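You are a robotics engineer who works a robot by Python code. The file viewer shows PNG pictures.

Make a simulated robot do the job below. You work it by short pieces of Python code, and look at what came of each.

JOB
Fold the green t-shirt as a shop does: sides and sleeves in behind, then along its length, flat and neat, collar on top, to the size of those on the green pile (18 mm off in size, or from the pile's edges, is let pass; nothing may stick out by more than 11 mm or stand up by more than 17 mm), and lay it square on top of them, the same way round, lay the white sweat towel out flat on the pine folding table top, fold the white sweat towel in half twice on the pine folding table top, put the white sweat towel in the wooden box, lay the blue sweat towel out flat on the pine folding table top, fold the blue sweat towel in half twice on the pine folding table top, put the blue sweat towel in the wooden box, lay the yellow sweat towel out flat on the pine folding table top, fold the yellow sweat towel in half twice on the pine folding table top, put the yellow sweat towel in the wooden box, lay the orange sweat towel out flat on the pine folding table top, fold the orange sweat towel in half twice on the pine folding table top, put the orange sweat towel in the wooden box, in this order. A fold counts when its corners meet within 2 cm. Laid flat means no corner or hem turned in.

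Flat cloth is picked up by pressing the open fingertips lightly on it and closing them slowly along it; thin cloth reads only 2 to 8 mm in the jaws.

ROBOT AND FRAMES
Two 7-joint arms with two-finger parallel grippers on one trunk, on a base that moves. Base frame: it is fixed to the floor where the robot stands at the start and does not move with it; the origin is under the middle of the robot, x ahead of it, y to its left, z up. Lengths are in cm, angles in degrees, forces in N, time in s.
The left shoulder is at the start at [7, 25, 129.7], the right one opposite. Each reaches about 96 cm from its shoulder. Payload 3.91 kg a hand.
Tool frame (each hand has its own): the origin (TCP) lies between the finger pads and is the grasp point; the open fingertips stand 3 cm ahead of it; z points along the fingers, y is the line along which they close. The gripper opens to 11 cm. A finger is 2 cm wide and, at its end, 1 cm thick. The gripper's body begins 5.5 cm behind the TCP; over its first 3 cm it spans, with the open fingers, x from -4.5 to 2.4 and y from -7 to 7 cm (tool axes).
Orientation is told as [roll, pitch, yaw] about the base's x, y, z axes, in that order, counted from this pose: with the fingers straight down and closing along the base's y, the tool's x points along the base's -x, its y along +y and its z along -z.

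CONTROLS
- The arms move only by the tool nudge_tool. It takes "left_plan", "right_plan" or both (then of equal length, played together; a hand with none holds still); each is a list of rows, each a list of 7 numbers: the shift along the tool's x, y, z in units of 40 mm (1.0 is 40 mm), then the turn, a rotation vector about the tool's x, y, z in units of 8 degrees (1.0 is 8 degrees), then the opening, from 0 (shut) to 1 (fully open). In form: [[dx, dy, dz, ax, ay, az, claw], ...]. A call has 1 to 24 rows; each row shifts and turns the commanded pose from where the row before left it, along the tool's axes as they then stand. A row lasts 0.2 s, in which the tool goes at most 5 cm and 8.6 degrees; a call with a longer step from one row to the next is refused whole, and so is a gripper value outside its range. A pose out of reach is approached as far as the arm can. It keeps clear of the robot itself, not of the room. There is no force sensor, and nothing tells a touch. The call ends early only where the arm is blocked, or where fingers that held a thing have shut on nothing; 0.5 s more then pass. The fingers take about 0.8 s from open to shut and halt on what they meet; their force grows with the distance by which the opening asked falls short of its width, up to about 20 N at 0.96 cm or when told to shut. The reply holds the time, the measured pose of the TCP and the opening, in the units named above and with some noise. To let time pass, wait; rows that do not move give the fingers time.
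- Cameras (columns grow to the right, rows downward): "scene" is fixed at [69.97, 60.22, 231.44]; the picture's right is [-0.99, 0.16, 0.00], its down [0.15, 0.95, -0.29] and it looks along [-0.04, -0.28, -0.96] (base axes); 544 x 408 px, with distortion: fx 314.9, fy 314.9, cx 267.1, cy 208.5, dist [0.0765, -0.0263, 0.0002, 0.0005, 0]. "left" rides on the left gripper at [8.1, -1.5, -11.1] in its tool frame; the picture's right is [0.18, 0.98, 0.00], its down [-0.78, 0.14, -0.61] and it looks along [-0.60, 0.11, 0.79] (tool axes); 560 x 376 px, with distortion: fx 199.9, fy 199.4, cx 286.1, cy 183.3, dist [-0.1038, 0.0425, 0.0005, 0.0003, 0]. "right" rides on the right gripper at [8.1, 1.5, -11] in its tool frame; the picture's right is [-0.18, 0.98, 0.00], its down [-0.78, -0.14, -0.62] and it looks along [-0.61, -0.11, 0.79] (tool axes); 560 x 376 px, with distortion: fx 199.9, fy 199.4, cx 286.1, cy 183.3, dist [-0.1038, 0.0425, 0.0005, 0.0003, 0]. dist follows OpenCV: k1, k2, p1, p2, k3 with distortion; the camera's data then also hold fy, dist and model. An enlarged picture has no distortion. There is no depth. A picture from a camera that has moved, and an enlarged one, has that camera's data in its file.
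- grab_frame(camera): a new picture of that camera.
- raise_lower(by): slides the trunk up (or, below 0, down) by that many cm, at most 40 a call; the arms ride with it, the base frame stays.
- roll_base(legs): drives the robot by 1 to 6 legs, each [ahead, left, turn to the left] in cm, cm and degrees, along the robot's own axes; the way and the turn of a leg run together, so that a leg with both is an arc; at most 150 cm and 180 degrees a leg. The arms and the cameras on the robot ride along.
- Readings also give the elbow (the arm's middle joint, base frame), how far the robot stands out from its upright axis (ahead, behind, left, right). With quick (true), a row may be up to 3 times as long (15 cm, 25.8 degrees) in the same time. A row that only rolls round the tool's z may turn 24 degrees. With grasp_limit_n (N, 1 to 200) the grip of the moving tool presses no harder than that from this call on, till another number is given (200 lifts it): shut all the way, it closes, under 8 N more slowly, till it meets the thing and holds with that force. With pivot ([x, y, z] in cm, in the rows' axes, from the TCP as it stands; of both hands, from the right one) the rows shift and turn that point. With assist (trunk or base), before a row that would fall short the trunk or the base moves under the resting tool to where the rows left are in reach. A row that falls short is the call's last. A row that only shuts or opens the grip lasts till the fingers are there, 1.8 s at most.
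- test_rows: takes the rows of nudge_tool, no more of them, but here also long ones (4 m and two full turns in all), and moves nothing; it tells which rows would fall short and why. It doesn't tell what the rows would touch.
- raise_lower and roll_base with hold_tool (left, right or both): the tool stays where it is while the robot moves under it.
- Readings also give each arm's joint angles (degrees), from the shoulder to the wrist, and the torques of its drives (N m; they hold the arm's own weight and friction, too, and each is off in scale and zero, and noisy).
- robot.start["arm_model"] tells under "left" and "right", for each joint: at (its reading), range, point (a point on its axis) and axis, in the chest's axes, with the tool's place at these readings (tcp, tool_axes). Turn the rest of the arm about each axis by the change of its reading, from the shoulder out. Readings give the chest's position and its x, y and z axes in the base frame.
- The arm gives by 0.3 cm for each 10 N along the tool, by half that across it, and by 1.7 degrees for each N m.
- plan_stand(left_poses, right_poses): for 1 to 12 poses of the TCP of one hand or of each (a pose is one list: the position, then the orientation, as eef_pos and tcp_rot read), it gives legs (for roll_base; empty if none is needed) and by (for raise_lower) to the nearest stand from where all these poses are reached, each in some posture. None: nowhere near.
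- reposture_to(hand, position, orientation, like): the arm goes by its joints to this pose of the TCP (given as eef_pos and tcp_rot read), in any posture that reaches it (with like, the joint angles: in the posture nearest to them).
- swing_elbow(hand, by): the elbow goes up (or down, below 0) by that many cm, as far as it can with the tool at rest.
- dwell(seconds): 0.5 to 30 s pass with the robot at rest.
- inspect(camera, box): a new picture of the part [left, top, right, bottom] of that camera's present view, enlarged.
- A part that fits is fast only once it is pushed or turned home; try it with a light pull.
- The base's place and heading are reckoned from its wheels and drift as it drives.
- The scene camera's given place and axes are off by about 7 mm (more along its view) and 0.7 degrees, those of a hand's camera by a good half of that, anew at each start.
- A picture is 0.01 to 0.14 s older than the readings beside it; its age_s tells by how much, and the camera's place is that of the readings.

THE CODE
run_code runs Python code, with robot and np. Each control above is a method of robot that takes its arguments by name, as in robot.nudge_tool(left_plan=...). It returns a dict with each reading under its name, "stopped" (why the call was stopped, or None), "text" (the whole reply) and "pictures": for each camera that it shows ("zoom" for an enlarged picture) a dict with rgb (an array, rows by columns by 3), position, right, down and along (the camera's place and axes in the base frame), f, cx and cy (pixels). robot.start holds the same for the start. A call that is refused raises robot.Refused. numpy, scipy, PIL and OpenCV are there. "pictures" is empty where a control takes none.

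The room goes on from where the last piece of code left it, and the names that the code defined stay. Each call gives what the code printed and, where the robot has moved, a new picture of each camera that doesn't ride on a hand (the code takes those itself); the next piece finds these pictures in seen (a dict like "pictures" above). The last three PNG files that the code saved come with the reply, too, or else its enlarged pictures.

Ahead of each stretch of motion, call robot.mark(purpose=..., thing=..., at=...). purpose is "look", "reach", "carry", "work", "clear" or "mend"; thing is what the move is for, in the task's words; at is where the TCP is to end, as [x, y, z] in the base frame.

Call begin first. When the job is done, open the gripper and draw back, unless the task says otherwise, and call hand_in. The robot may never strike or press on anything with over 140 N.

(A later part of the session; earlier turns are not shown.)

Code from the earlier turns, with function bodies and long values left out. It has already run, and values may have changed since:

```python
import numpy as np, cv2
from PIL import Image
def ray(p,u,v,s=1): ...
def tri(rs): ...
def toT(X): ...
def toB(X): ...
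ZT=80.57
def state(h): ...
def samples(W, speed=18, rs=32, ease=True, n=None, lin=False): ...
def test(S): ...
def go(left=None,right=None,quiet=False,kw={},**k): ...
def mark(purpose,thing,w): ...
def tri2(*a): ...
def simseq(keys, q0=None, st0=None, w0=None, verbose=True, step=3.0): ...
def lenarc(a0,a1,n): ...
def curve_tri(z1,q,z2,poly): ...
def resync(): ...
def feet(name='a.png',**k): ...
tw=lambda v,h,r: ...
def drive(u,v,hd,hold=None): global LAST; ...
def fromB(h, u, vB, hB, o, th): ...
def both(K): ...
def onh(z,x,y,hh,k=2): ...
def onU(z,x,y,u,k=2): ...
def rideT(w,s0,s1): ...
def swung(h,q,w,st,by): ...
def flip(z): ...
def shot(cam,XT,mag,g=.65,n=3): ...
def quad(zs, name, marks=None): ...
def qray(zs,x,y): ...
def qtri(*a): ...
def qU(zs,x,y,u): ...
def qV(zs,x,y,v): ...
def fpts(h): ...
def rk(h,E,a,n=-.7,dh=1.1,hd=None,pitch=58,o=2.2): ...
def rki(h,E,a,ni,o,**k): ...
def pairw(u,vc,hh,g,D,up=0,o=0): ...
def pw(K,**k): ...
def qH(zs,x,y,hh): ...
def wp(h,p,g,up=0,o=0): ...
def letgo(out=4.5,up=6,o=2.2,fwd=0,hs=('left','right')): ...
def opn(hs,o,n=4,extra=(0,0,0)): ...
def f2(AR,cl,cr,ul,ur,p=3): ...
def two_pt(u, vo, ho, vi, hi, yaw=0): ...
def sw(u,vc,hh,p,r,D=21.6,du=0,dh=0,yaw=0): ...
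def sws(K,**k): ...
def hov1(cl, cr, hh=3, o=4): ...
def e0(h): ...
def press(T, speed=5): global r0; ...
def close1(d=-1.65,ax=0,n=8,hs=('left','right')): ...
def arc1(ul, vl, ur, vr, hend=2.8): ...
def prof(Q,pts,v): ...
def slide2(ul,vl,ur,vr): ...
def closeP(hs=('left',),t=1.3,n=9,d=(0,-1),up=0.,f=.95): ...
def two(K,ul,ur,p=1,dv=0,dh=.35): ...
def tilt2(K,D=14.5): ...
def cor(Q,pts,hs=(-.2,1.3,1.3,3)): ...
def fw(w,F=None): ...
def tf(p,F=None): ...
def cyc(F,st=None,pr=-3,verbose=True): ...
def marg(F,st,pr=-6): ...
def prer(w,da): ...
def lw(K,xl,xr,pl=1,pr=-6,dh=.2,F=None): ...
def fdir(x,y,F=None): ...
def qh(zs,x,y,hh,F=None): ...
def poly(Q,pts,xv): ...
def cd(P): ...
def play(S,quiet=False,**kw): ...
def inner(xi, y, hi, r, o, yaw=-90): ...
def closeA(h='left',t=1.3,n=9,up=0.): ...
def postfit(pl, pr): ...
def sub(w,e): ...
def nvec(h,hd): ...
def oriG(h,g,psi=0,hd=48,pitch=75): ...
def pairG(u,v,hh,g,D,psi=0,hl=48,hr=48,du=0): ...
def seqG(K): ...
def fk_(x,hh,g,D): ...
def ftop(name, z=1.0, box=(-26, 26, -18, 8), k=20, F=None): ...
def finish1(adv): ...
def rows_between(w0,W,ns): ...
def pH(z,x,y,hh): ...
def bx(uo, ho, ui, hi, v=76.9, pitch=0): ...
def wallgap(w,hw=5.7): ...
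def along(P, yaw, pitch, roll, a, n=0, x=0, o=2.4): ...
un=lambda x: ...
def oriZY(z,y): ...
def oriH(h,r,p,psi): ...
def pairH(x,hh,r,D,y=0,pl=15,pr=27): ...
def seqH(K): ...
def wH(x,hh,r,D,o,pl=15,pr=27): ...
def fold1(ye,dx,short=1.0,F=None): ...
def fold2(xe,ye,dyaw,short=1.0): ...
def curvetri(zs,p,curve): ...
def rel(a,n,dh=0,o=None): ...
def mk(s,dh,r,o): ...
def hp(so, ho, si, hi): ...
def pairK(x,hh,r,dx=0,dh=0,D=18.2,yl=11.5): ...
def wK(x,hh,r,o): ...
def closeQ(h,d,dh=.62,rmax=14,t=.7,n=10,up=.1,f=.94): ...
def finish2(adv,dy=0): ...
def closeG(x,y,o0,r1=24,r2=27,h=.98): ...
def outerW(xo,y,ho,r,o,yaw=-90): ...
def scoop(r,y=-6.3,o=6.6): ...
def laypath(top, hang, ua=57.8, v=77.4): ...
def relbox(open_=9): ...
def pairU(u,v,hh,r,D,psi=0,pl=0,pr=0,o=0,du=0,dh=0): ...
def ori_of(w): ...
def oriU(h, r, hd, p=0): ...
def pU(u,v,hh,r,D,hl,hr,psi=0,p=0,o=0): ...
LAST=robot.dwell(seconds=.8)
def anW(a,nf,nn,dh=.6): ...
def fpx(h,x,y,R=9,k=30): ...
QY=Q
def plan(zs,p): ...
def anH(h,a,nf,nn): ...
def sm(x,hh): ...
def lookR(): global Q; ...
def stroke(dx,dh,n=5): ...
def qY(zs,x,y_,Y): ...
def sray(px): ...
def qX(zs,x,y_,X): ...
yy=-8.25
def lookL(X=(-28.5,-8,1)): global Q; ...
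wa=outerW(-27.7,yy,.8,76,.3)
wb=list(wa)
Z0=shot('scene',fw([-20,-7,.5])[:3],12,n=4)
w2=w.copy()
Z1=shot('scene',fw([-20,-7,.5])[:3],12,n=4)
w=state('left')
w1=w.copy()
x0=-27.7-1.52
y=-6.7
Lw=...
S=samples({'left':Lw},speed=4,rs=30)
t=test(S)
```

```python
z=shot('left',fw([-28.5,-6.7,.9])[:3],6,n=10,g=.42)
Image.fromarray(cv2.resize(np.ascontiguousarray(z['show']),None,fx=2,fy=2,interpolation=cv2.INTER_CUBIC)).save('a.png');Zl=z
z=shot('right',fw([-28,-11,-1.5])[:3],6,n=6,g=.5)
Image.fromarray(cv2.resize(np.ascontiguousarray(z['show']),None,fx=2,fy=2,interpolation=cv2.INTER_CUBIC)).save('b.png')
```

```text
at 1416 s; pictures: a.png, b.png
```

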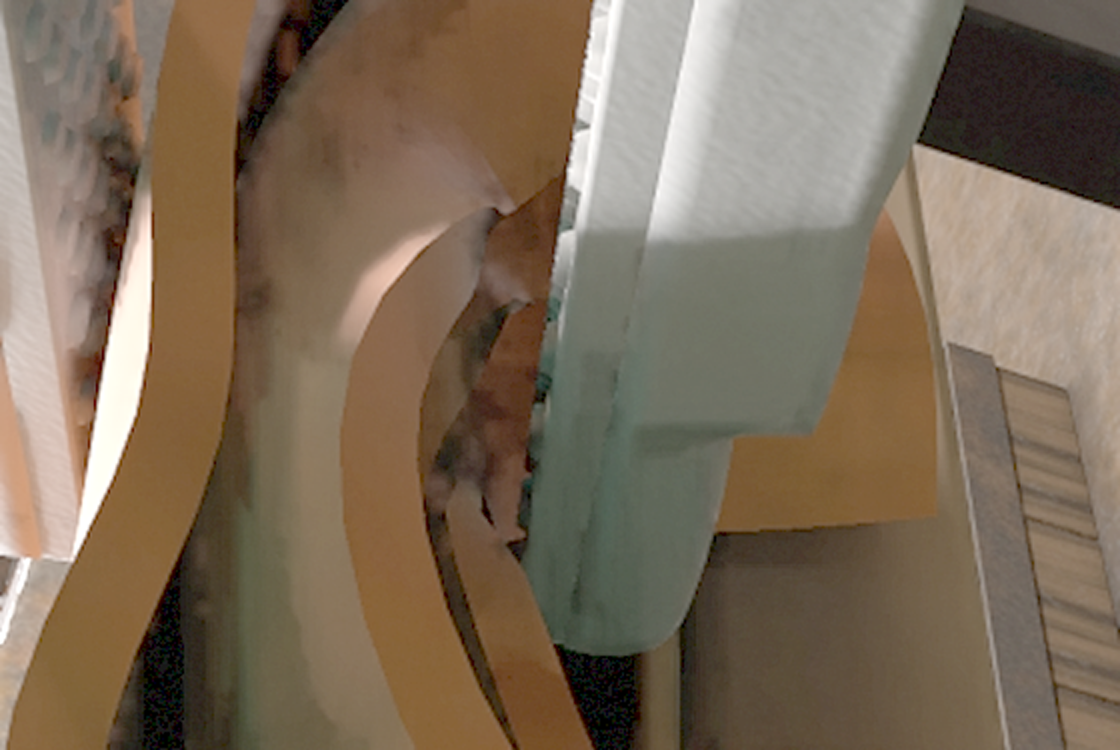

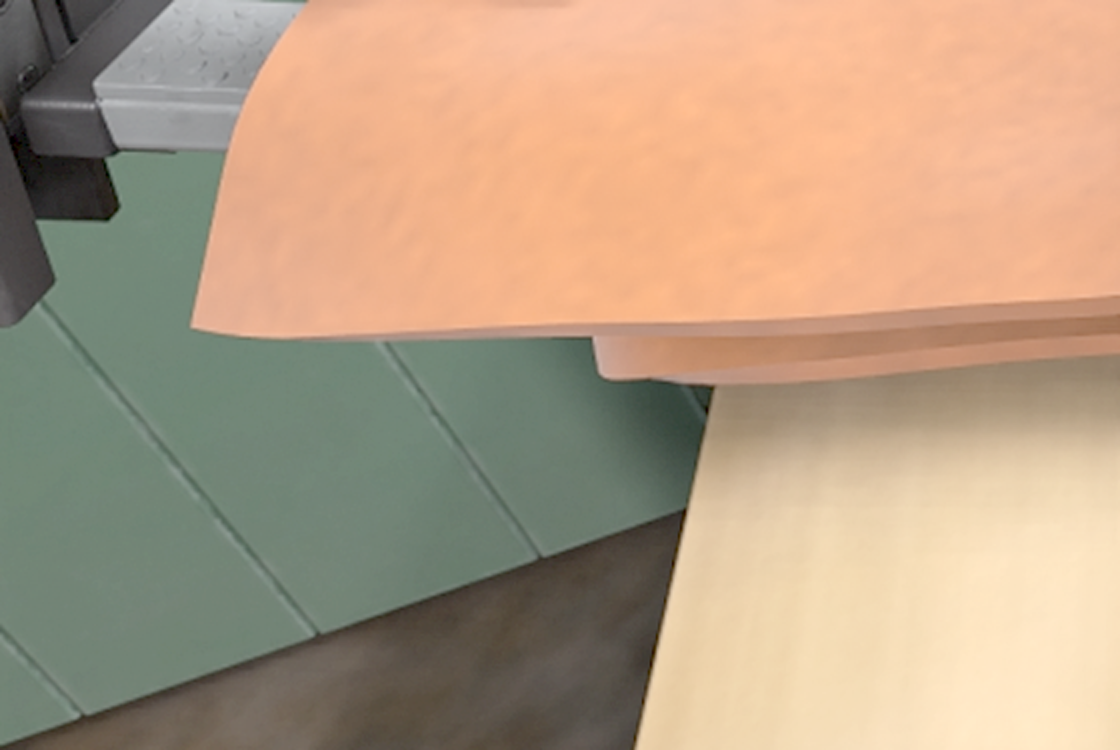

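```python
def outerT(uo,v,ho,r,o,yaw=-90):
    g=(o+.6)/2;a=np.radians(yaw+90);d=g*np.cos(np.radians(r));return [uo+d*np.cos(a),v+d*np.sin(a),ho+g*np.sin(np.radians(r)),yaw,0,r,o]
Lw=[outerW(-27.6,y,-.2,75,3.6),outerW(-29.5,y,-1.3,74,5),outerW(-31.5,y,-2.6,72,6.2),outerT(-5.4,22.9,-3.6,70,7,-97),outerT(-5.2,22.9,-3.8,70,7,-92)]
Rp=fw([-18.3,-8,1.05,90,0,0,6])
Rw=[[18.5,-1,16.5,76,18,-2,4.7],[15,4,13.5,76,13,-1,5],[11,11,9.5,75,6,0,5.5],[8,16.5,6,75,1,0,6],[Rp[0],Rp[1],3.2,75,0,0,6]]
simseq([(str(i),l,r,None) for i,(l,r) in enumerate(zip(Lw,Rw))])
S=samples({'left':Lw,'right':Rw},speed=12,rs=25);t=test(S);print(t[:600])
```

```text
0        err  0.0 gap  59 Lelv  62 L [  21   31 -118  117  -70  -90   10] [-11  62  96] R [  87   66 -109  135   71  -58    2] [  6 -42 128]
1        err  0.0 gap  54 Lelv  62 L [  19   31 -119  117  -71  -91   10] [-11  62  96] R [  83   54 -110  136   63  -63   17] [ 12 -36 126]
2        err  0.0 gap  47 Lelv  62 L [  18   32 -120  117  -70  -91   10] [-12  62  96] R [  77   35 -111  132   59  -72   33] [ 19 -26 121]
3        err  0.0 gap  39 Lelv  62 L [  14   28 -116  115  -68  -97   10] [-14  60  94] R [  72   22 -112  125   59  -77   40] [ 22 -17 117]
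4        err  0.0 gap  36 Lelv  60 L [  12   26 -114  113  -67 -101   10] [-15  59  94] R [  69   17 -113  120   58  -77   41] [ 21 -14 115]
left 16 rows, max step 0.6 3.3
right 16 rows, max step 2.4 2.1
every row is in reach
at 1416 s; pictures: scene
```

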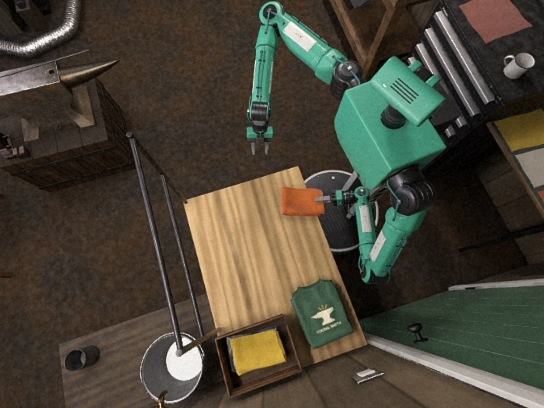

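```python
mark('mend','orange sweat towel',Rp)
play(S)
ftop('a.png',z=.5,box=(-36,2,-20,6),k=26)
Q=quad([shot('left',fw([-28,-7,-1])[:3],2.4,n=2,g=.5),shot('right',fw([-26,-11,0])[:3],2.6,n=2),shot('right',fw([-18,-10,1])[:3],1.5,n=2)],'b.png')
```

```text
t 1420.2 chest z 129.58
  left tip [-4.07 22.87 -0.25] err [-0.17  0.04 -0.03] [-92.5   0.1  70.1] open 6.86 q [  10   27 -111  113  -69  -98    9] el [-17  59  94] tq [ 0.9  1.5  1.5 11.5 -1.2 -0.1  0. ]
  right tip [ 7.22 18.76  3.43] err [-0.01  0.23  0.23] [74.7  0.2  0.5] open 5.94 q [  71   17 -113  120   59  -76   41] el [ 21 -14 116] tq [17.1 -0.7  8.4  4.7  0.1  0.   0. ]
at 1420 s; pictures: scene, a.png, b.png
```

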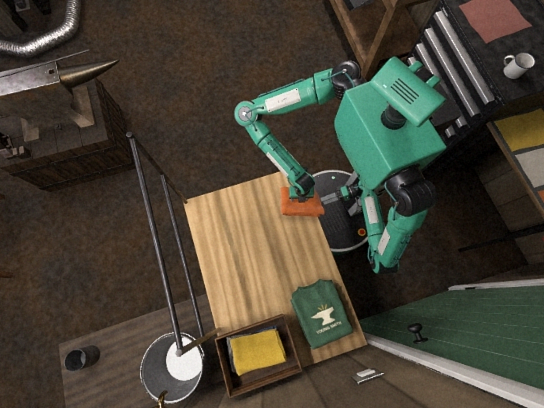

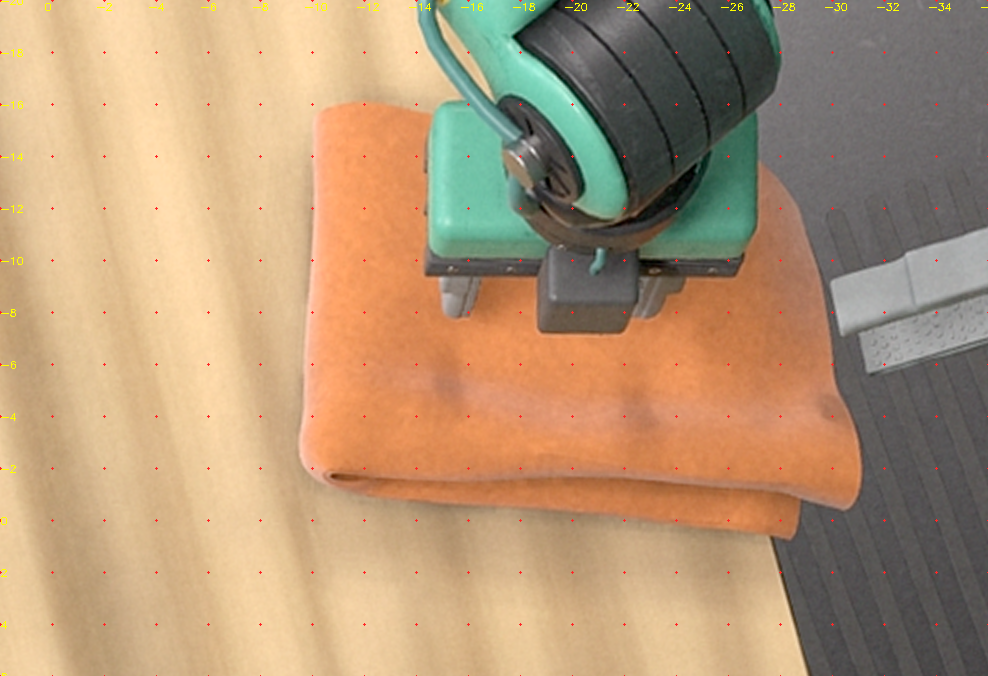

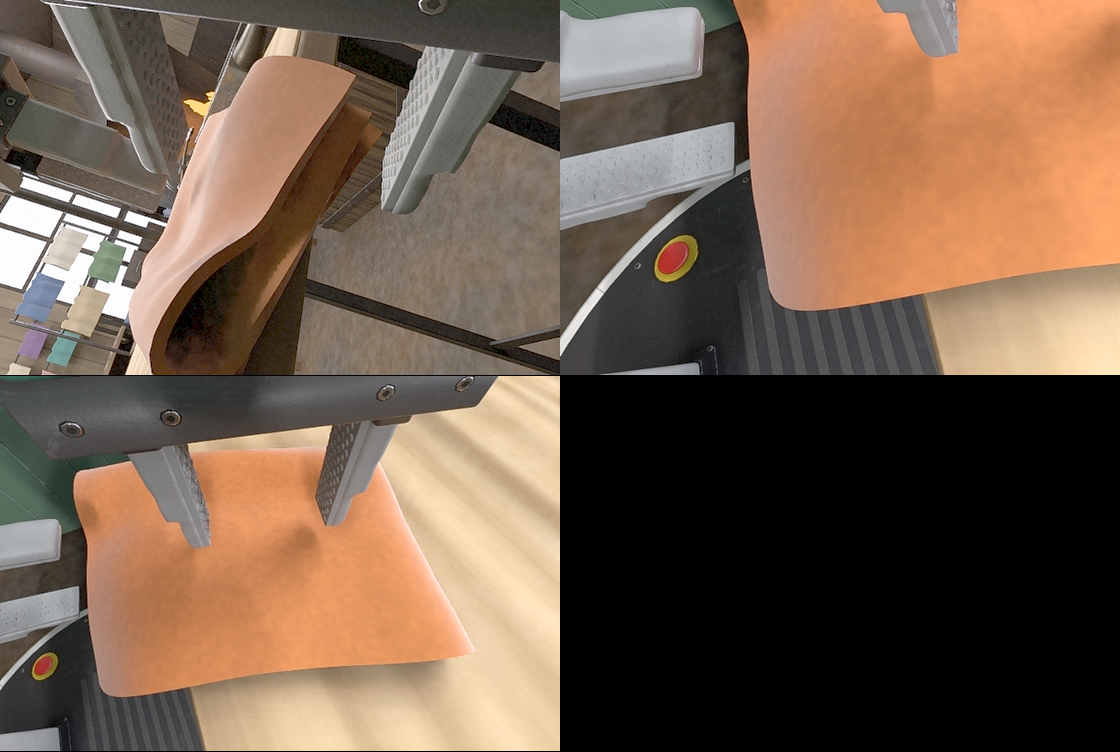

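```python
press({'right':fw([-18.3,-7.8,1.08,90,0,-.4,6])})
w=state('right');M=np.array([-3.45,22.2]);rows=[]
for s in (1-np.cos(np.linspace(0,np.pi,10)[1:]))/2:
    a=np.radians(18*s);Rm=np.array([[np.cos(a),-np.sin(a)],[np.sin(a),np.cos(a)]]);x=w.copy();x[:2]=M+Rm@(w[:2]-M)+[.85*min(1,s*1.5),0];x[3]+=18*s;rows.append(x)
S={'right':np.array(rows)};t=test(S);print(t[:200]);assert 'every row' in t
play(S)
FT=[27,22.2,0]
ftop('a.png',z=.5,box=(-36,-2,-12,12),k=28,F=FT)
Q=quad([shot('left',[-2.5,22,0],2.4,n=2,g=.5),shot('right',[-2,17,0],3,n=2),shot('right',[7,19,1],1.5,n=2),shot('left',[-2.5,19,-.8],5,n=3,g=.5)],'b.png')
```

```text
{'right': (0.3, [7.3, 18.76, 1.04])}
right 9 rows, max step 0.7 3.1
every row is in reach
t 1423.9 chest z 129.58
  left tip [-4.08 22.94 -0.21] err [-0.18  0.11  0.01] [-92.5   0.1  70.1] open 6.86 q [  10   27 -111  113  -69  -98    9] el [-17  59  94] tq [ 1.6  1.3  1.2 11.4 -1.2 -0.2  0. ]
  right tip [ 8.77 22.18  1.  ] err [-0.    0.22  0.28] [92.5 -0.3  0. ] open 5.92 q [  71   11 -116  112   60  -72   23] el [ 22 -10 116] tq [17.9 -2.3  8.6  2.9  0.1  0.4  0. ]
at 1424 s; pictures: scene, a.png, b.png
```

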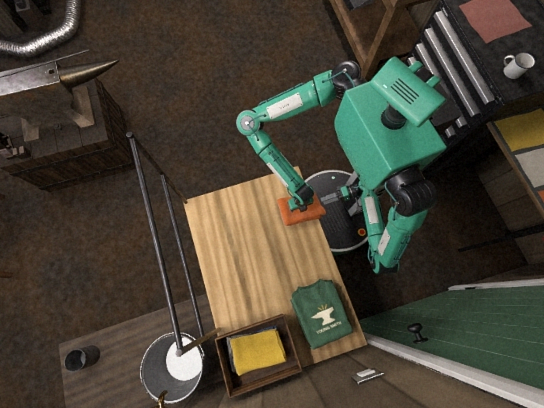

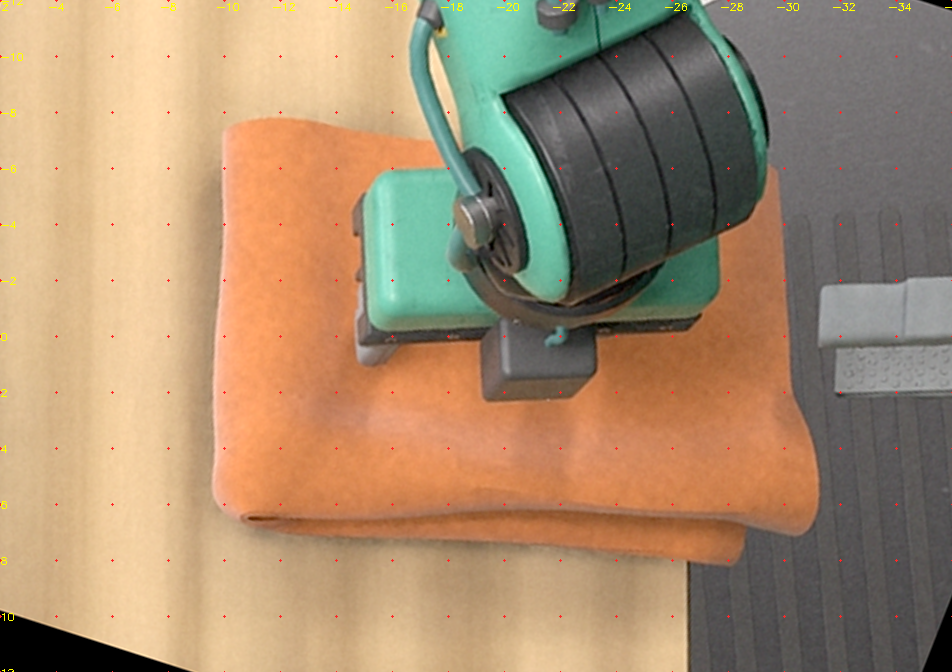

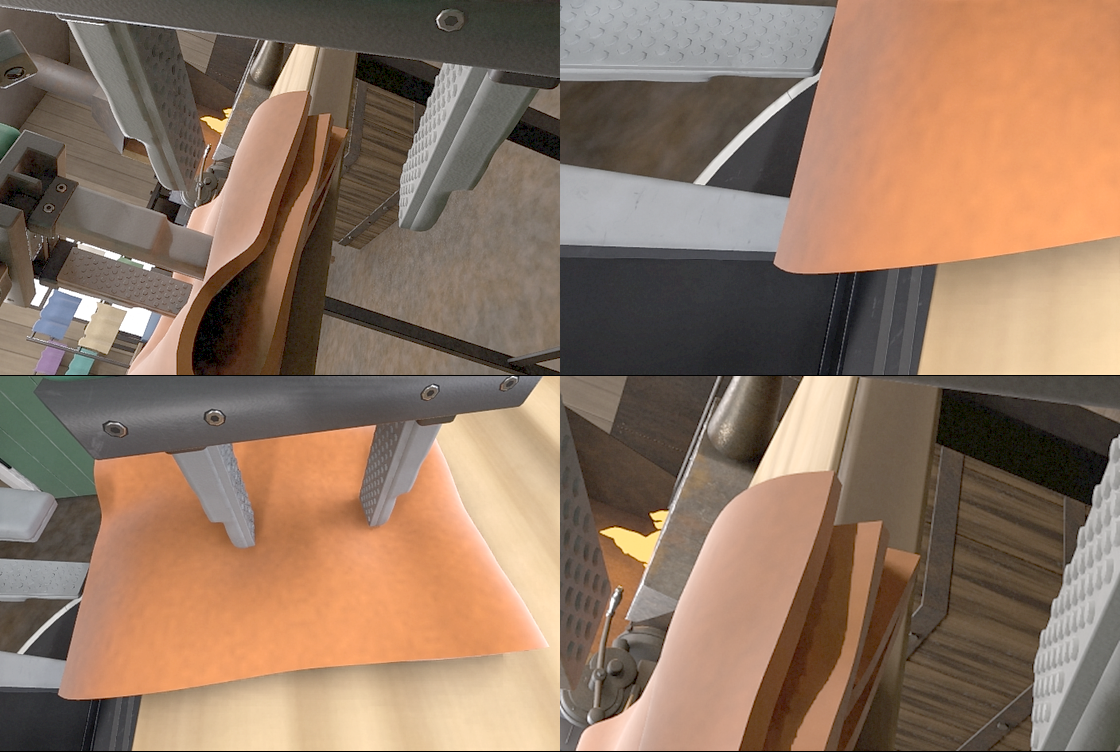

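```python
v_=22.9;yw=-91
Lw=[outerT(-3,v_,-4.2,73,7,yw),outerT(-.5,v_,-4.1,75,6.6,yw),outerT(.25,v_,-3.2,76,5.6,yw),outerT(.25,v_,-1.8,76,4.3,yw),outerT(.1,v_,-.6,75,3.4,yw),outerT(-.05,v_,.15,75,2.7,yw)]
S=samples({'left':Lw},speed=4.5,rs=30);t=test(S);print(t[:300]);assert 'every row' in t
mark('reach','orange sweat towel',Lw[-1])
play(S)
Q=quad([shot('left',state('left')[:3],2.2,n=2,g=.55),shot('left',[-2,22.7,.8],5,n=5,g=.45),shot('scene',[-1,22,.5],12,n=4),shot('right',[-2,18,0],2.6,n=3)],'b.png')
```

```text
left 11 rows, max step 0.9 1.2
every row is in reach
t 1426.6 chest z 129.56
  left tip [ 0.16 22.99  1.73] err [-0.21  0.12 -0.02] [-91.5  -0.   75.1] open 2.64 q [  13   27 -108  113  -70  -97    8] el [-15  59  94] tq [ 2.2  0.5  1.8 10.7 -1.3 -0.1  0. ]
  right tip [ 8.78 22.2   1.01] err [-0.    0.23  0.29] [92.5 -0.2 -0.1] open 5.92 q [  71   11 -115  112   60  -72   23] el [ 22 -10 116] tq [17.8 -1.6  8.3  3.9  0.   0.2  0.1]
at 1427 s; pictures: scene, b.png
```

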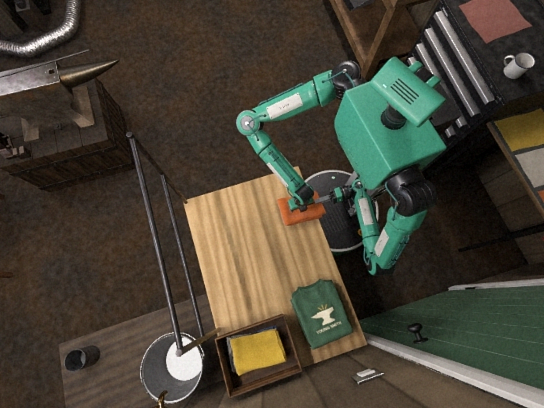

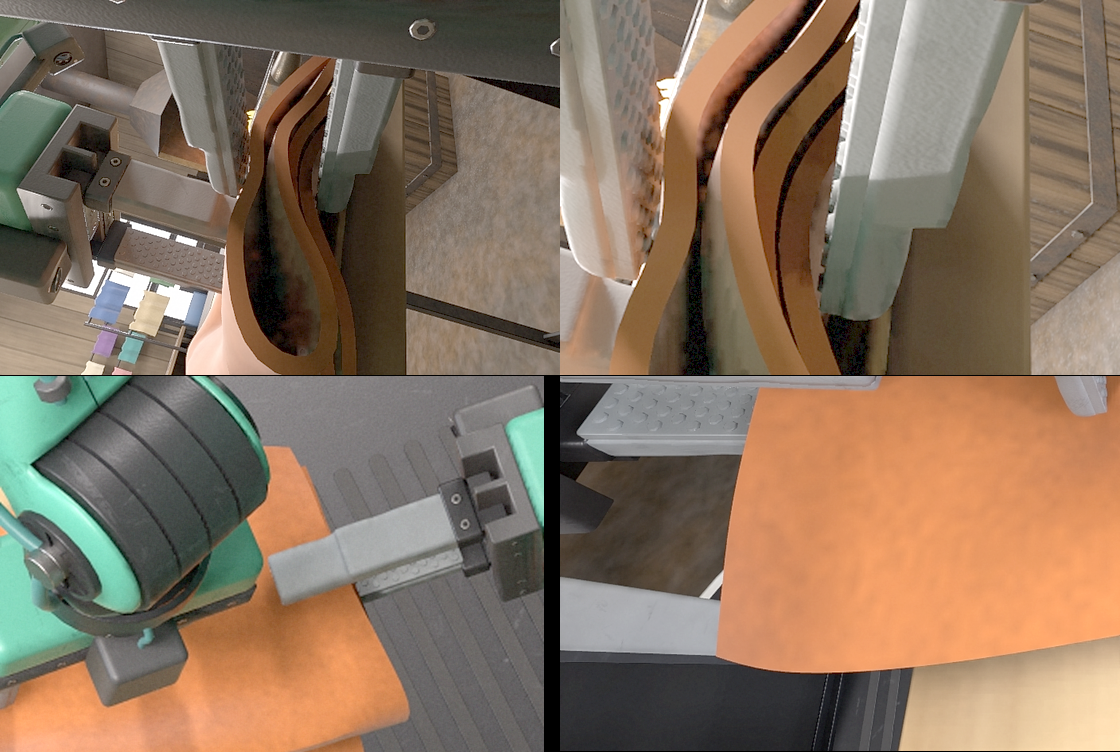

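```python
w=state('left');wa=outerT(-.05,v_,.15,75,1.0,yw);wb=list(wa);wb[6]=0
play({'left':rows_between(w,[wa,wb],[5,3])},quiet=True);print(LAST['left_opening'])
assert LAST['left_opening']>.95
w=state('right');wu=w.copy();wu[2]+=3.5
Rw=[wu,[11,15,10,88,4,0,5.6],[15,6,14.5,82,12,-1,5],[18,-1,17,78,18,-2,4.6],[20,-4,18,76,22,-2,4.5]]
S=samples({'right':Rw},speed=14);t=test(S);print(t[:200]);assert 'every row' in t
mark('clear','orange sweat towel',Rw[-1])
play(S)
ftop('a.png',z=.5,box=(-36,-2,-12,12),k=28,F=FT)
Q=quad([shot('left',state('left')[:3],2.2,n=2,g=.55),shot('left',[-2,22.7,.8],5,n=5,g=.45),shot('right',[-2,17,0],6,n=3),shot('right',[7,17,0],2.5,n=3)],'b.png')
```

```text
0.99
right 16 rows, max step 3.1 2.7
every row is in reach
t 1433.6 chest z 129.44
  left tip [-0.07 22.88  0.91] err [-0.22  0.    0.  ] [-91.5   0.2  74.7] open 0.99 q [  12   27 -108  112  -70  -97    9] el [-15  59  94] tq [ 2.4  0.5  2.  11.  -1.3 -0.1 -0. ]
  right tip [19.99 -3.74 18.15] err [0.   0.26 0.15] [75.7 21.8 -1.7] open 4.44 q [  89   73 -109  133   78  -54   -9] el [  1 -44 129] tq [11.3 -0.3  8.3  1.8  0.   0.3  0.1]
at 1434 s; pictures: scene, a.png, b.png
```

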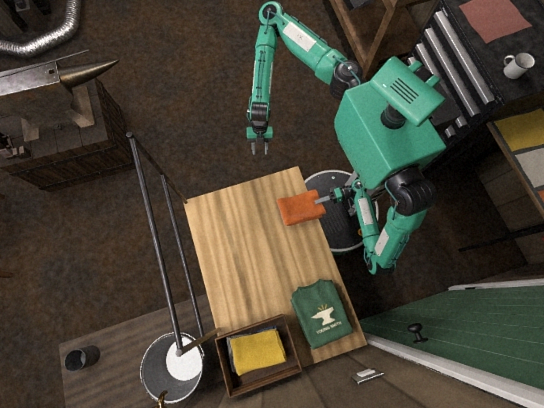

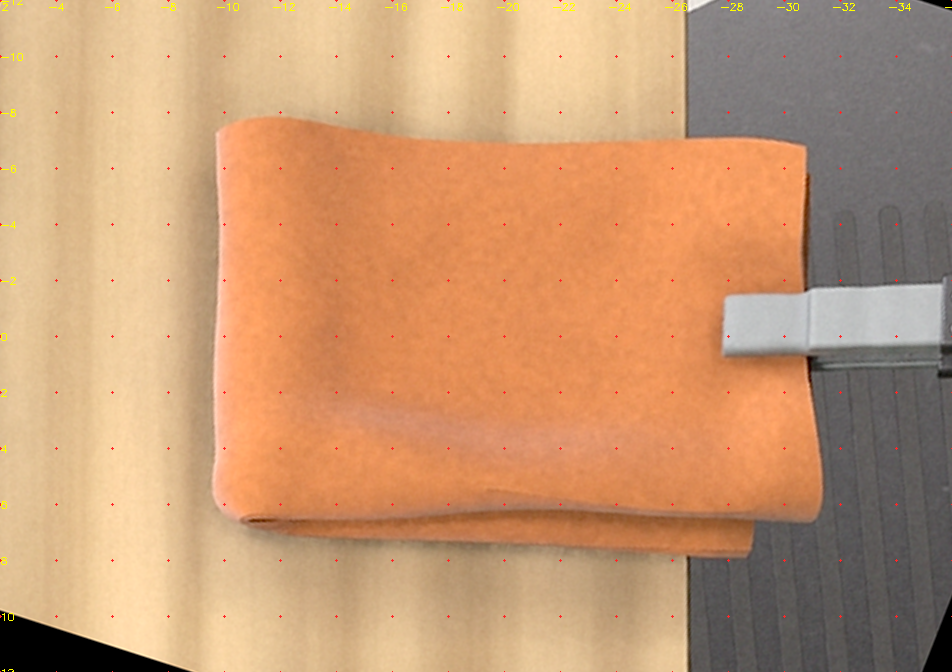

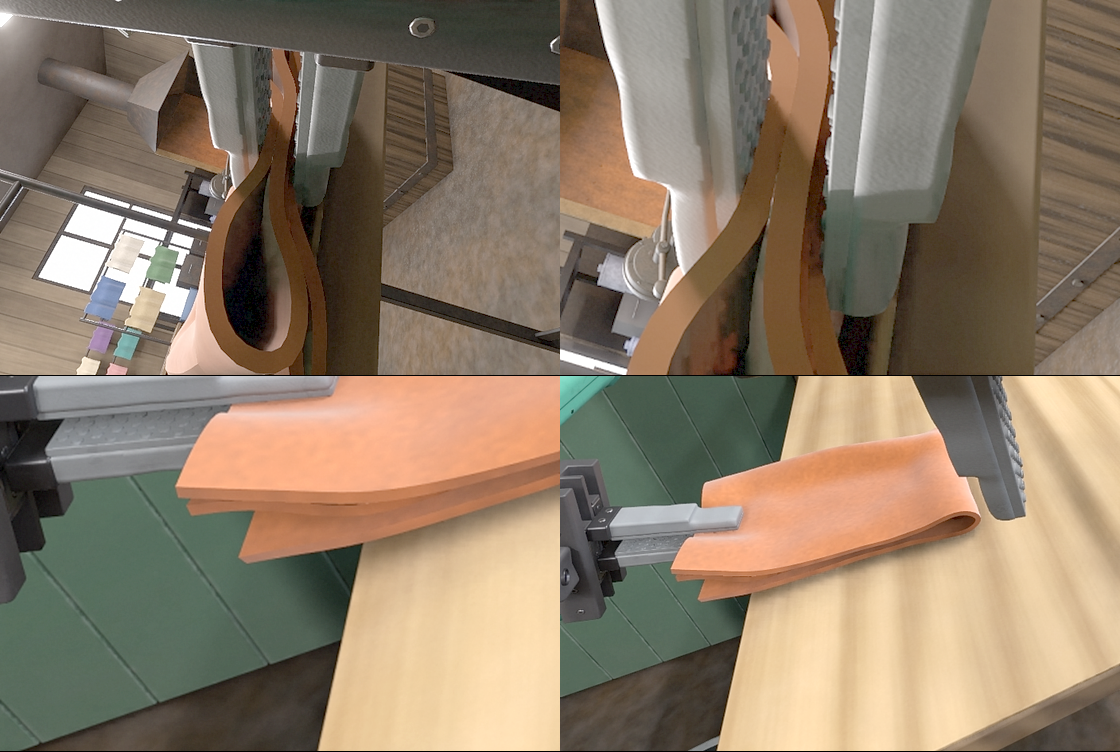

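```python
LIFT2=[[1.5,22.9,3.5,-91,0,62],[4.3,22.8,7,-91,0,42],[5.8,22.8,8,-91,0,24],[9.3,22.7,13,-91,0,14],[14.3,22.7,19.5,-91,0,9],[20,24,24.5,-91,0,8]]
S=samples({'left':[w_+[0] for w_ in LIFT2]},speed=11,rs=28);t=test(S);print(t[:300]);assert 'every row' in t
mark('carry','orange sweat towel',[39,77.2,9.3])
play(S)
p=state('left')[:3]
Q=quad([shot('left',p-[0,0,5],1.5,n=1),shot('right',[20,17,9],2.5,n=1),shot('scene',p-[0,0,8],8,n=1),shot('scene',[46,78,6],7,n=3)],'b.png',marks=[[20,17,6]])
```

```text
left 22 rows, max step 2.7 5.9
every row is in reach
t 1438.5 chest z 129.54
  left tip [19.82 23.95 24.46] err [-0.18 -0.04 -0.04] [-91.2   0.1   8. ] open 0.99 q [  74   24  -78  122   72 -101   -4] el [ 14  60 120] tq [17.3 -0.6 10.9  2.2 -0.3 -0.1  0. ]
  right tip [19.94 -3.78 18.17] err [-0.05  0.23  0.17] [75.7 21.8 -1.7] open 4.44 q [  89   73 -109  133   78  -54   -9] el [  1 -44 129] tq [11.2 -0.   8.4  1.8  0.   0.5  0. ]
at 1440 s; pictures: scene, b.png
```

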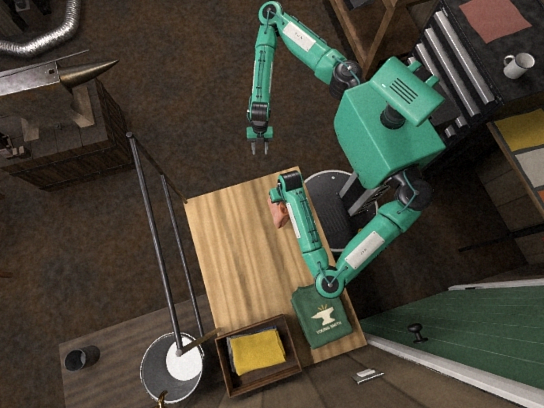

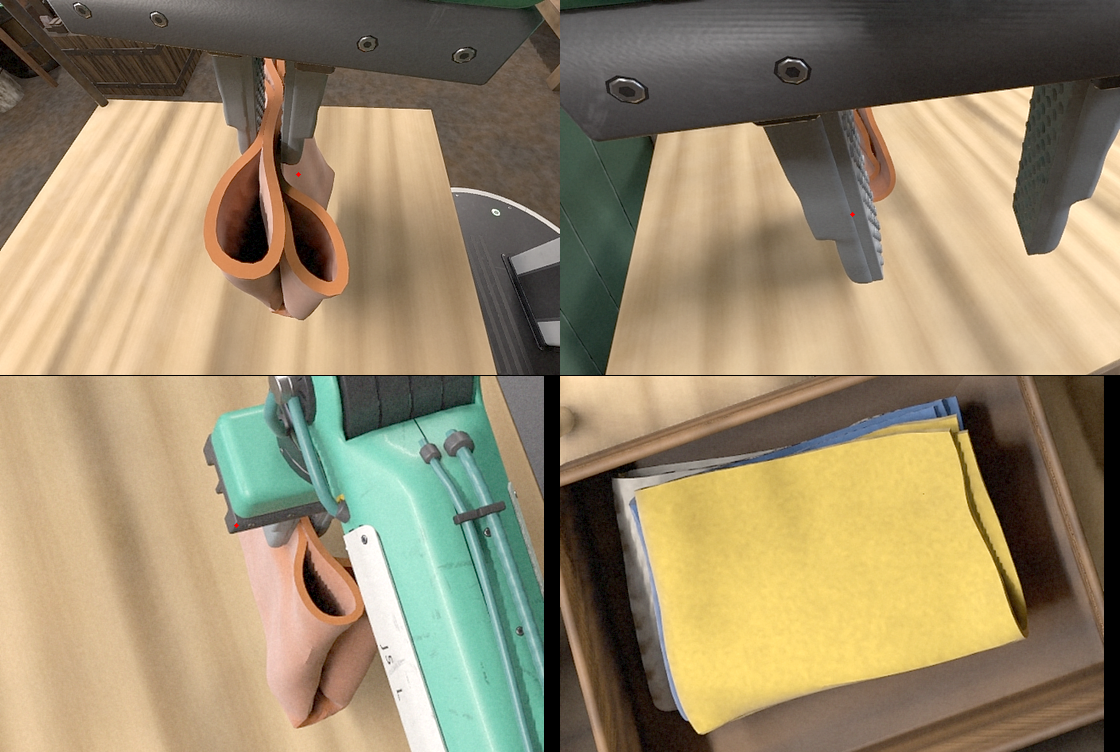

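```python
Q=quad([shot('left',p+[0,0,.6],5,n=4,g=.55),shot('left',p-[0,0,6],2,n=2),shot('right',[20,17,14],3,n=2),shot('right',[20,17,8],4,n=2)],'b.png',marks=[[20,17,6]])
```

```text
at 1442 s; pictures: b.png
```

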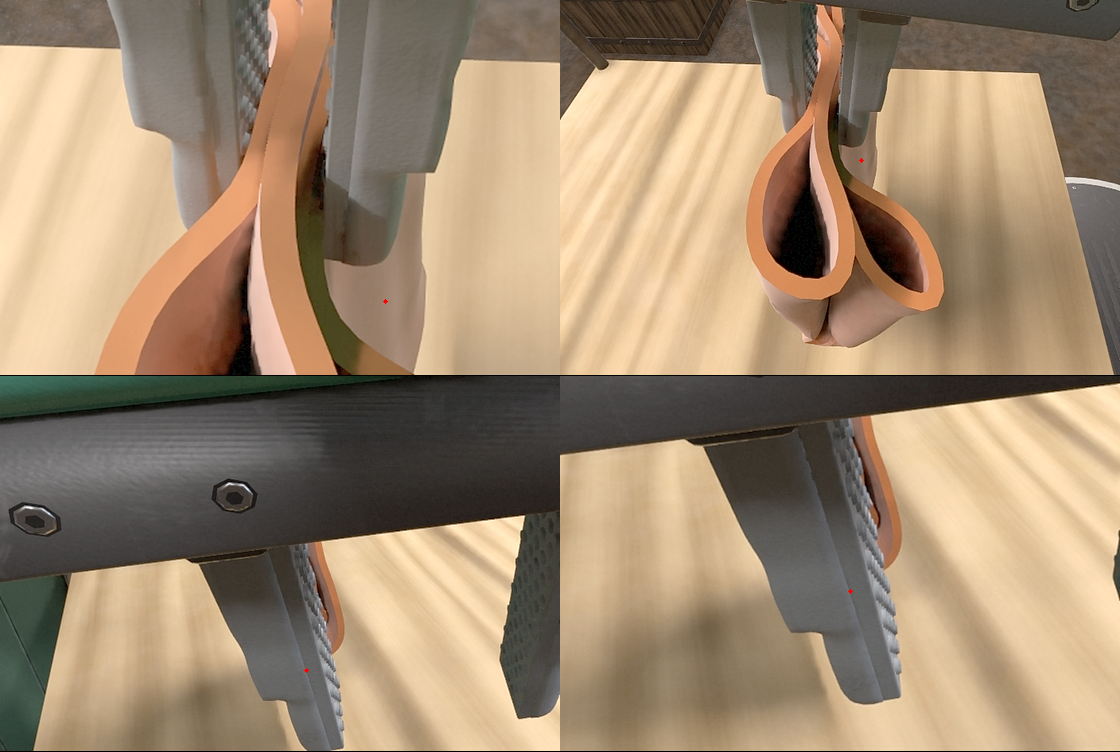

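```python
Lw=[[34,42,32,-91,0,12,0],[46,63,34.3,-90,0,17,0],[51.5,77.4,33.8,-90,0,21,0]]
S=samples({'left':Lw},speed=15,rs=28);t=test(S);print(t[:300]);assert 'every row' in t
play(S);robot.dwell(seconds=1.5)
p=state('left')[:3]
Q=quad([shot('left',p-[0,0,12],1.6,n=2),shot('scene',[50,78,10],6,n=2),shot('left',p+[0,0,.6],5,n=3,g=.55),shot('left',[38,77,6.5],3.5,n=3)],'b.png',marks=[[54,84,15.7]])
```

```text
left 24 rows, max step 3.0 0.8
every row is in reach
t 1447.5 chest z 129.6
  left tip [51.65 77.25 33.56] err [ 0.17 -0.14 -0.23] [-90.3  -0.   20.6] open 0.99 q [ 86  43 -67  44  76 -81 -97] el [  8  71 128] tq [21.9  1.6  8.1  4.2  0.   0.8  0. ]
  right tip [19.93 -3.65 18.21] err [-0.05  0.36  0.22] [75.7 21.7 -1.7] open 4.44 q [  89   73 -109  133   78  -54   -9] el [  1 -44 129] tq [11.9 -0.1  8.6  1.8  0.1  0.4  0.1]
at 1449 s; pictures: scene, b.png
```

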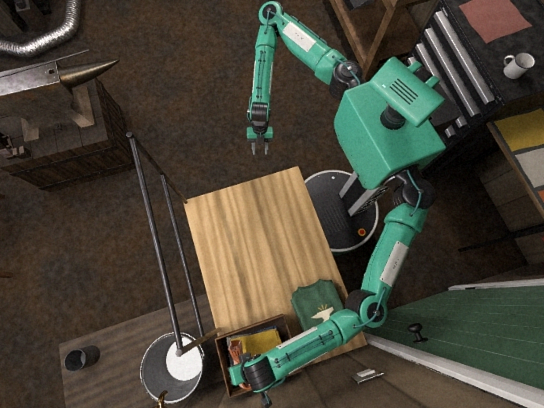

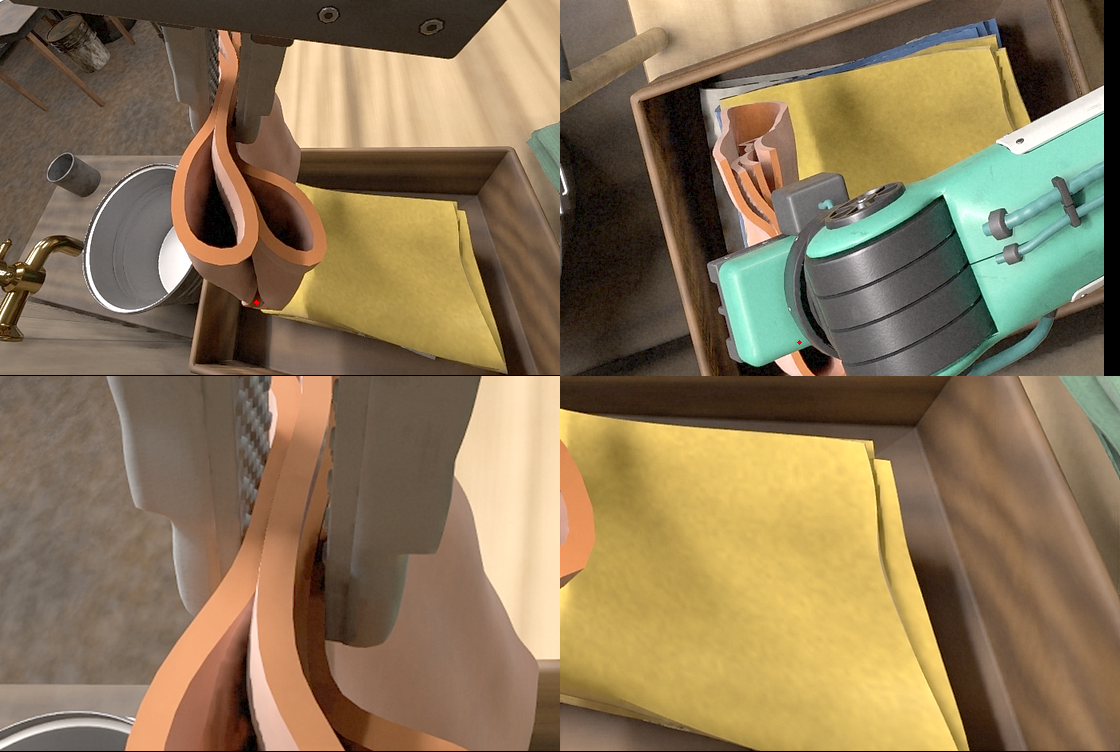

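```python
print(qtri((QY,(312,568)),(Q,(890,460))),qtri((QY,(295,531)),(Q,(873,441))),qtri((QY,(268,522)),(Q,(866,441))),qtri((QY,(2,268)),(Q,(262,311))))
```

```text
(array([35.77, 73.12,  9.6 ]), array([0.06, 0.06])) (array([36.13, 72.18,  9.32]), array([0.05, 0.05])) (array([36.69, 72.6 , 10.3 ]), array([0.11, 0.11])) (array([55.75, 84.35,  6.91]), array([0.06, 0.06]))
at 1449 s; pictures: none, as the robot has not moved
```

```python
Q=quad([shot('left',[34,70,7],5,n=5,g=.55),shot('scene',[34,70,7],18,n=6,g=.55),shot('left',[45,84,5],3,n=5,g=.5),shot('right',[45,70,10],6,n=4)],'b.png')
```

```text
at 1449 s; pictures: b.png
```

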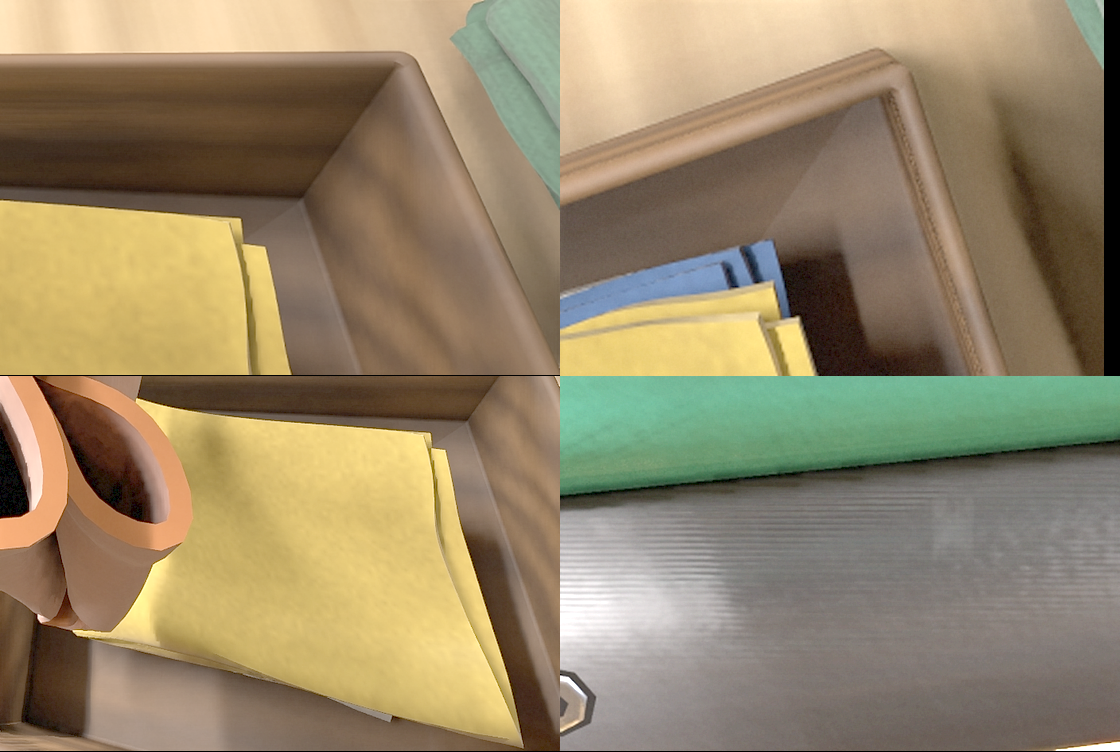

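```python
print('rim raw',qtri((Q,(401,61)),(Q,(897,81))))
a=qH(Q,401,61,12.2);b=qH(Q,897,81,12.2);print(a,b);sh2=toB(np.r_[(a-b)[:2],0])-toB(np.zeros(3))
def t2(pl,ps):
    o,d=qray(Q,*ps);X,e=tri([qray(Q,*pl),(o+sh2,d)]);return (toT(X)-[0,0,ZT]).round(2),np.round(e,2)
print('L3',t2((266,246),(801,321)),'L2',t2((241,218),(774,285)),'L4',t2((230,221),(760,316)))
print('floor corner',qU(Q,303,199,31.3),qV(Q,303,199,68.2))
print('L3 via QY',qtri((QY,(312,568)),(Q,(266,246))),'rim via QY',qtri((QY,(413,47)),(Q,(401,61))),'floor via QY',qtri((QY,(433,577)),(Q,(303,199))))
```

```text
rim raw (array([31.32, 67.22, 11.44]), array([0.36, 0.36]))
[31.32 67.8  12.2 ] [31.65 66.98 12.2 ]
L3 (array([35.51, 72.84,  8.89]), array([0.02, 0.02])) L2 (array([35.9 , 71.82,  8.51]), array([0.01, 0.01])) L4 (array([36.49, 72.34,  9.61]), array([0.02, 0.02]))
floor corner [31.3  67.67 -0.41] [31.72 68.2   0.99]
L3 via QY (array([35.76, 73.1 ,  9.57]), array([0.06, 0.06])) rim via QY (array([31.91, 68.43, 13.35]), array([0.1, 0.1])) floor via QY (array([31.86, 68.35,  1.34]), array([0.03, 0.03]))
at 1449 s; pictures: none, as the robot has not moved
```

```python
QB=Q
a=qH(QY,413,47,12.2);b=qH(QB,897,81,12.2);print(a,b);sh3=toB(np.r_[(a-b)[:2],0])-toB(np.zeros(3))
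Q=quad([QY[0],QY[1]],'b.png')
def edgepts(z,x0,x1,y0,y1,step):
    im=z['show'].astype(int);out=[]
    for x in range(x0,x1,step):
        c=im[y0:y1,x];m=(c[:,0]>170)&(c[:,1]>140)&(c[:,1]-c[:,2]>60)
        if m.any(): out.append((x,y0+int(np.argmax(m))))
    return out
el=edgepts(QY[0],115,335,60,140,25);es=edgepts(QY[1],78,395,50,150,2)
for pl in el:
    best=min((tri([ray(QY[0],*pl,1),(lambda r:(r[0]+sh3,r[1]))(ray(QY[1],*ps,1))]) for ps in es),key=lambda r:r[1][0])
    print(pl,(toT(best[0])-[0,0,ZT]).round(2),np.round(best[1][0],2))
print('fold-side hem corner',qtri((QY,(333,361)),(QB,(521,746))))
```

```text
[31.64 67.41 12.2 ] [31.65 66.98 12.2 ]
(115, 74) [55.82 69.78  7.33] 0.1
(140, 79) [53.6  69.82  7.05] 0.03
(165, 89) [51.36 70.07  6.35] 0.01
(190, 97) [48.96 70.43  6.18] 0.01
(215, 101) [46.52 70.71  6.58] 0.01
(240, 105) [44.29 70.87  6.76] 0.02
(265, 108) [42.09 71.07  7.19] 0.01
(290, 110) [40.06 70.96  7.24] 0.0
(315, 113) [38.05 71.28  7.83] 0.02
fold-side hem corner (array([35.72, 84.88,  7.84]), array([0.03, 0.03]))
at 1449 s; pictures: b.png
```

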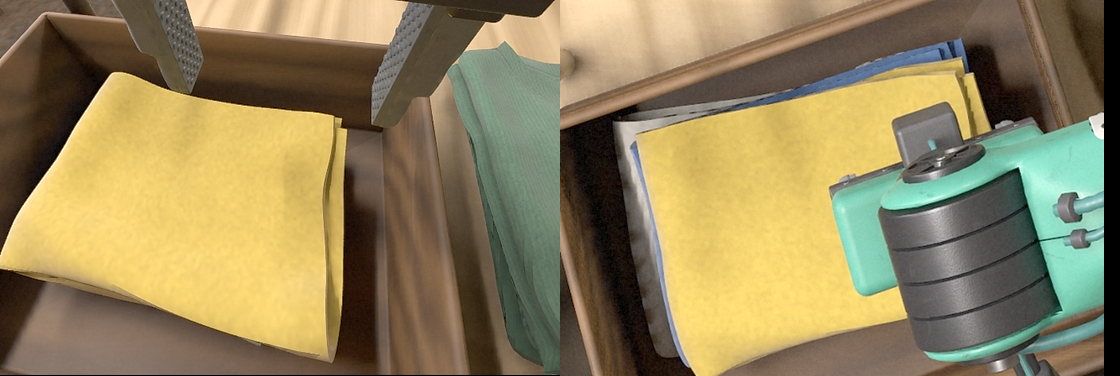

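```python
Lw=laypath(6.7,18.1,56.4,77.4);Lw[-1][2]+=.2;Lw[-2][2]+=.1;print(np.round(Lw,1)[:,[0,2,5]].tolist())
S=samples({'left':Lw},speed=8,rs=15);t=test(S);print(t[:300]);assert 'every row' in t
mark('carry','orange sweat towel',Lw[-1])
play(S)
p=state('left')[:3]
Q=quad([shot('left',p,1.6,n=2),shot('scene',[46,76,8],7,n=3),shot('left',p+[-1,-5,0],3,n=2),shot('scene',[38,71,9],16,n=3)],'b.png')
```

```text
[[54.7, 28.5, 25.0], [54.5, 25.3, 26.0], [50.2, 22.2, 27.0], [46.8, 19.2, 27.0], [44.0, 16.3, 25.0], [41.6, 13.3, 21.0], [39.9, 10.9, 16.0], [38.9, 9.3, 12.0]]
left 23 rows, max step 1.8 2.8
every row is in reach
t 1454.2 chest z 129.42
  left tip [38.98 77.29  9.06] err [ 0.09 -0.08 -0.24] [-90.3   0.4  12. ] open 0.99 q [ 63  56 -72  64  79 -66 -89] el [ -2  76 119] tq [17.5  7.8  9.8  2.6 -0.1 -0.1  0.1]
  right tip [19.93 -3.63 18.22] err [-0.06  0.38  0.23] [75.7 21.7 -1.8] open 4.44 q [  89   73 -109  133   78  -54   -9] el [  1 -44 129] tq [11.1 -0.1  8.5  1.7  0.2  0.4  0. ]
at 1454 s; pictures: scene, b.png
```

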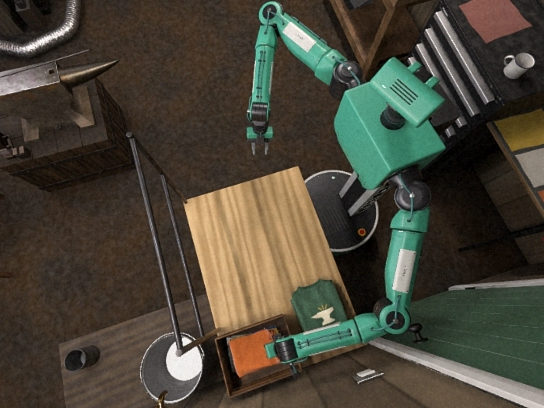

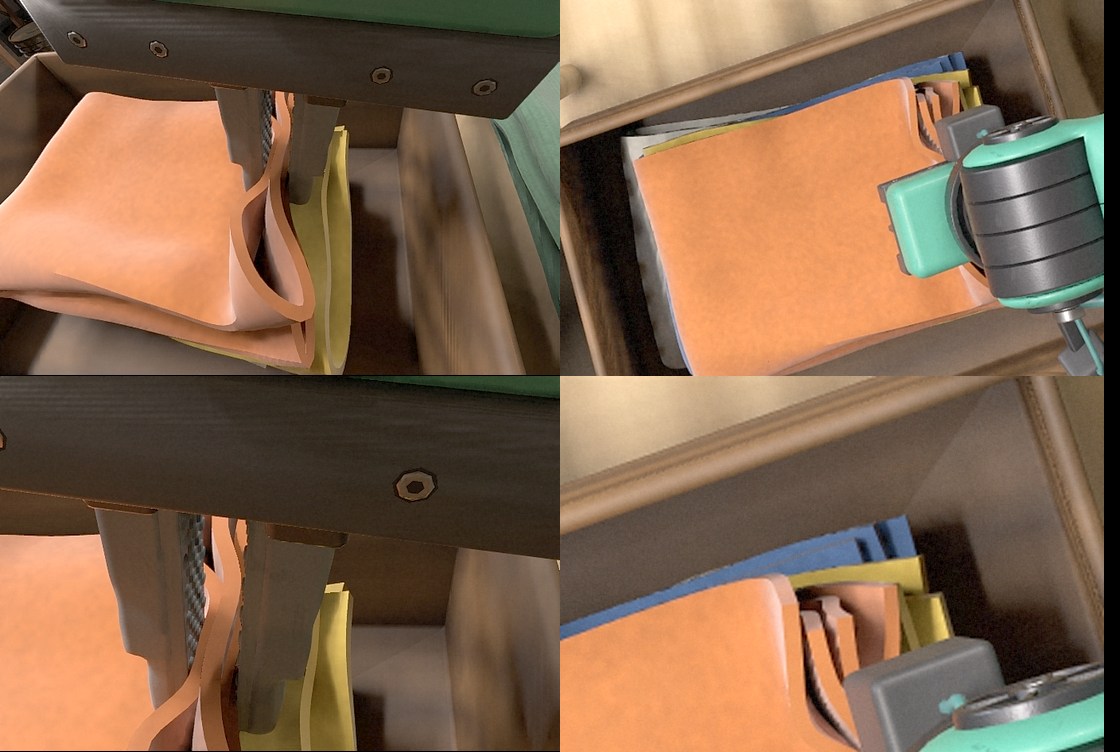

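```python
relbox()
z=shot('scene',[38,71.5,8],24,n=6);Zs=z
Image.fromarray(cv2.resize(np.ascontiguousarray(z['show']),None,fx=2,fy=2,interpolation=cv2.INTER_CUBIC)).save('a.png')
Q=quad([shot('left',[40,77,8],1.8,n=2),shot('scene',[46,77,8],7,n=3),shot('left',[36.5,72,9],6,n=3),shot('left',[37,82,8],4,n=3)],'b.png');QZ=Q
```

```text
t 1458.0 chest z 129.56
  left tip [39.47 75.84 19.57] err [ 0.08 -0.04 -0.23] [-90.2   4.3   3. ] open 8.03 q [ 74  54 -72  61  83 -86 -90] el [  1  76 123] tq [19.6  4.8  8.8  3.1  0.1  0.1  0.1]
  right tip [19.93 -3.67 18.22] err [-0.06  0.34  0.23] [75.7 21.7 -1.7] open 4.44 q [  89   73 -109  133   78  -54   -9] el [  1 -44 129] tq [11.5 -0.7  8.7  1.6  0.1  0.4  0.1]
at 1458 s; pictures: scene, a.png, b.png
```

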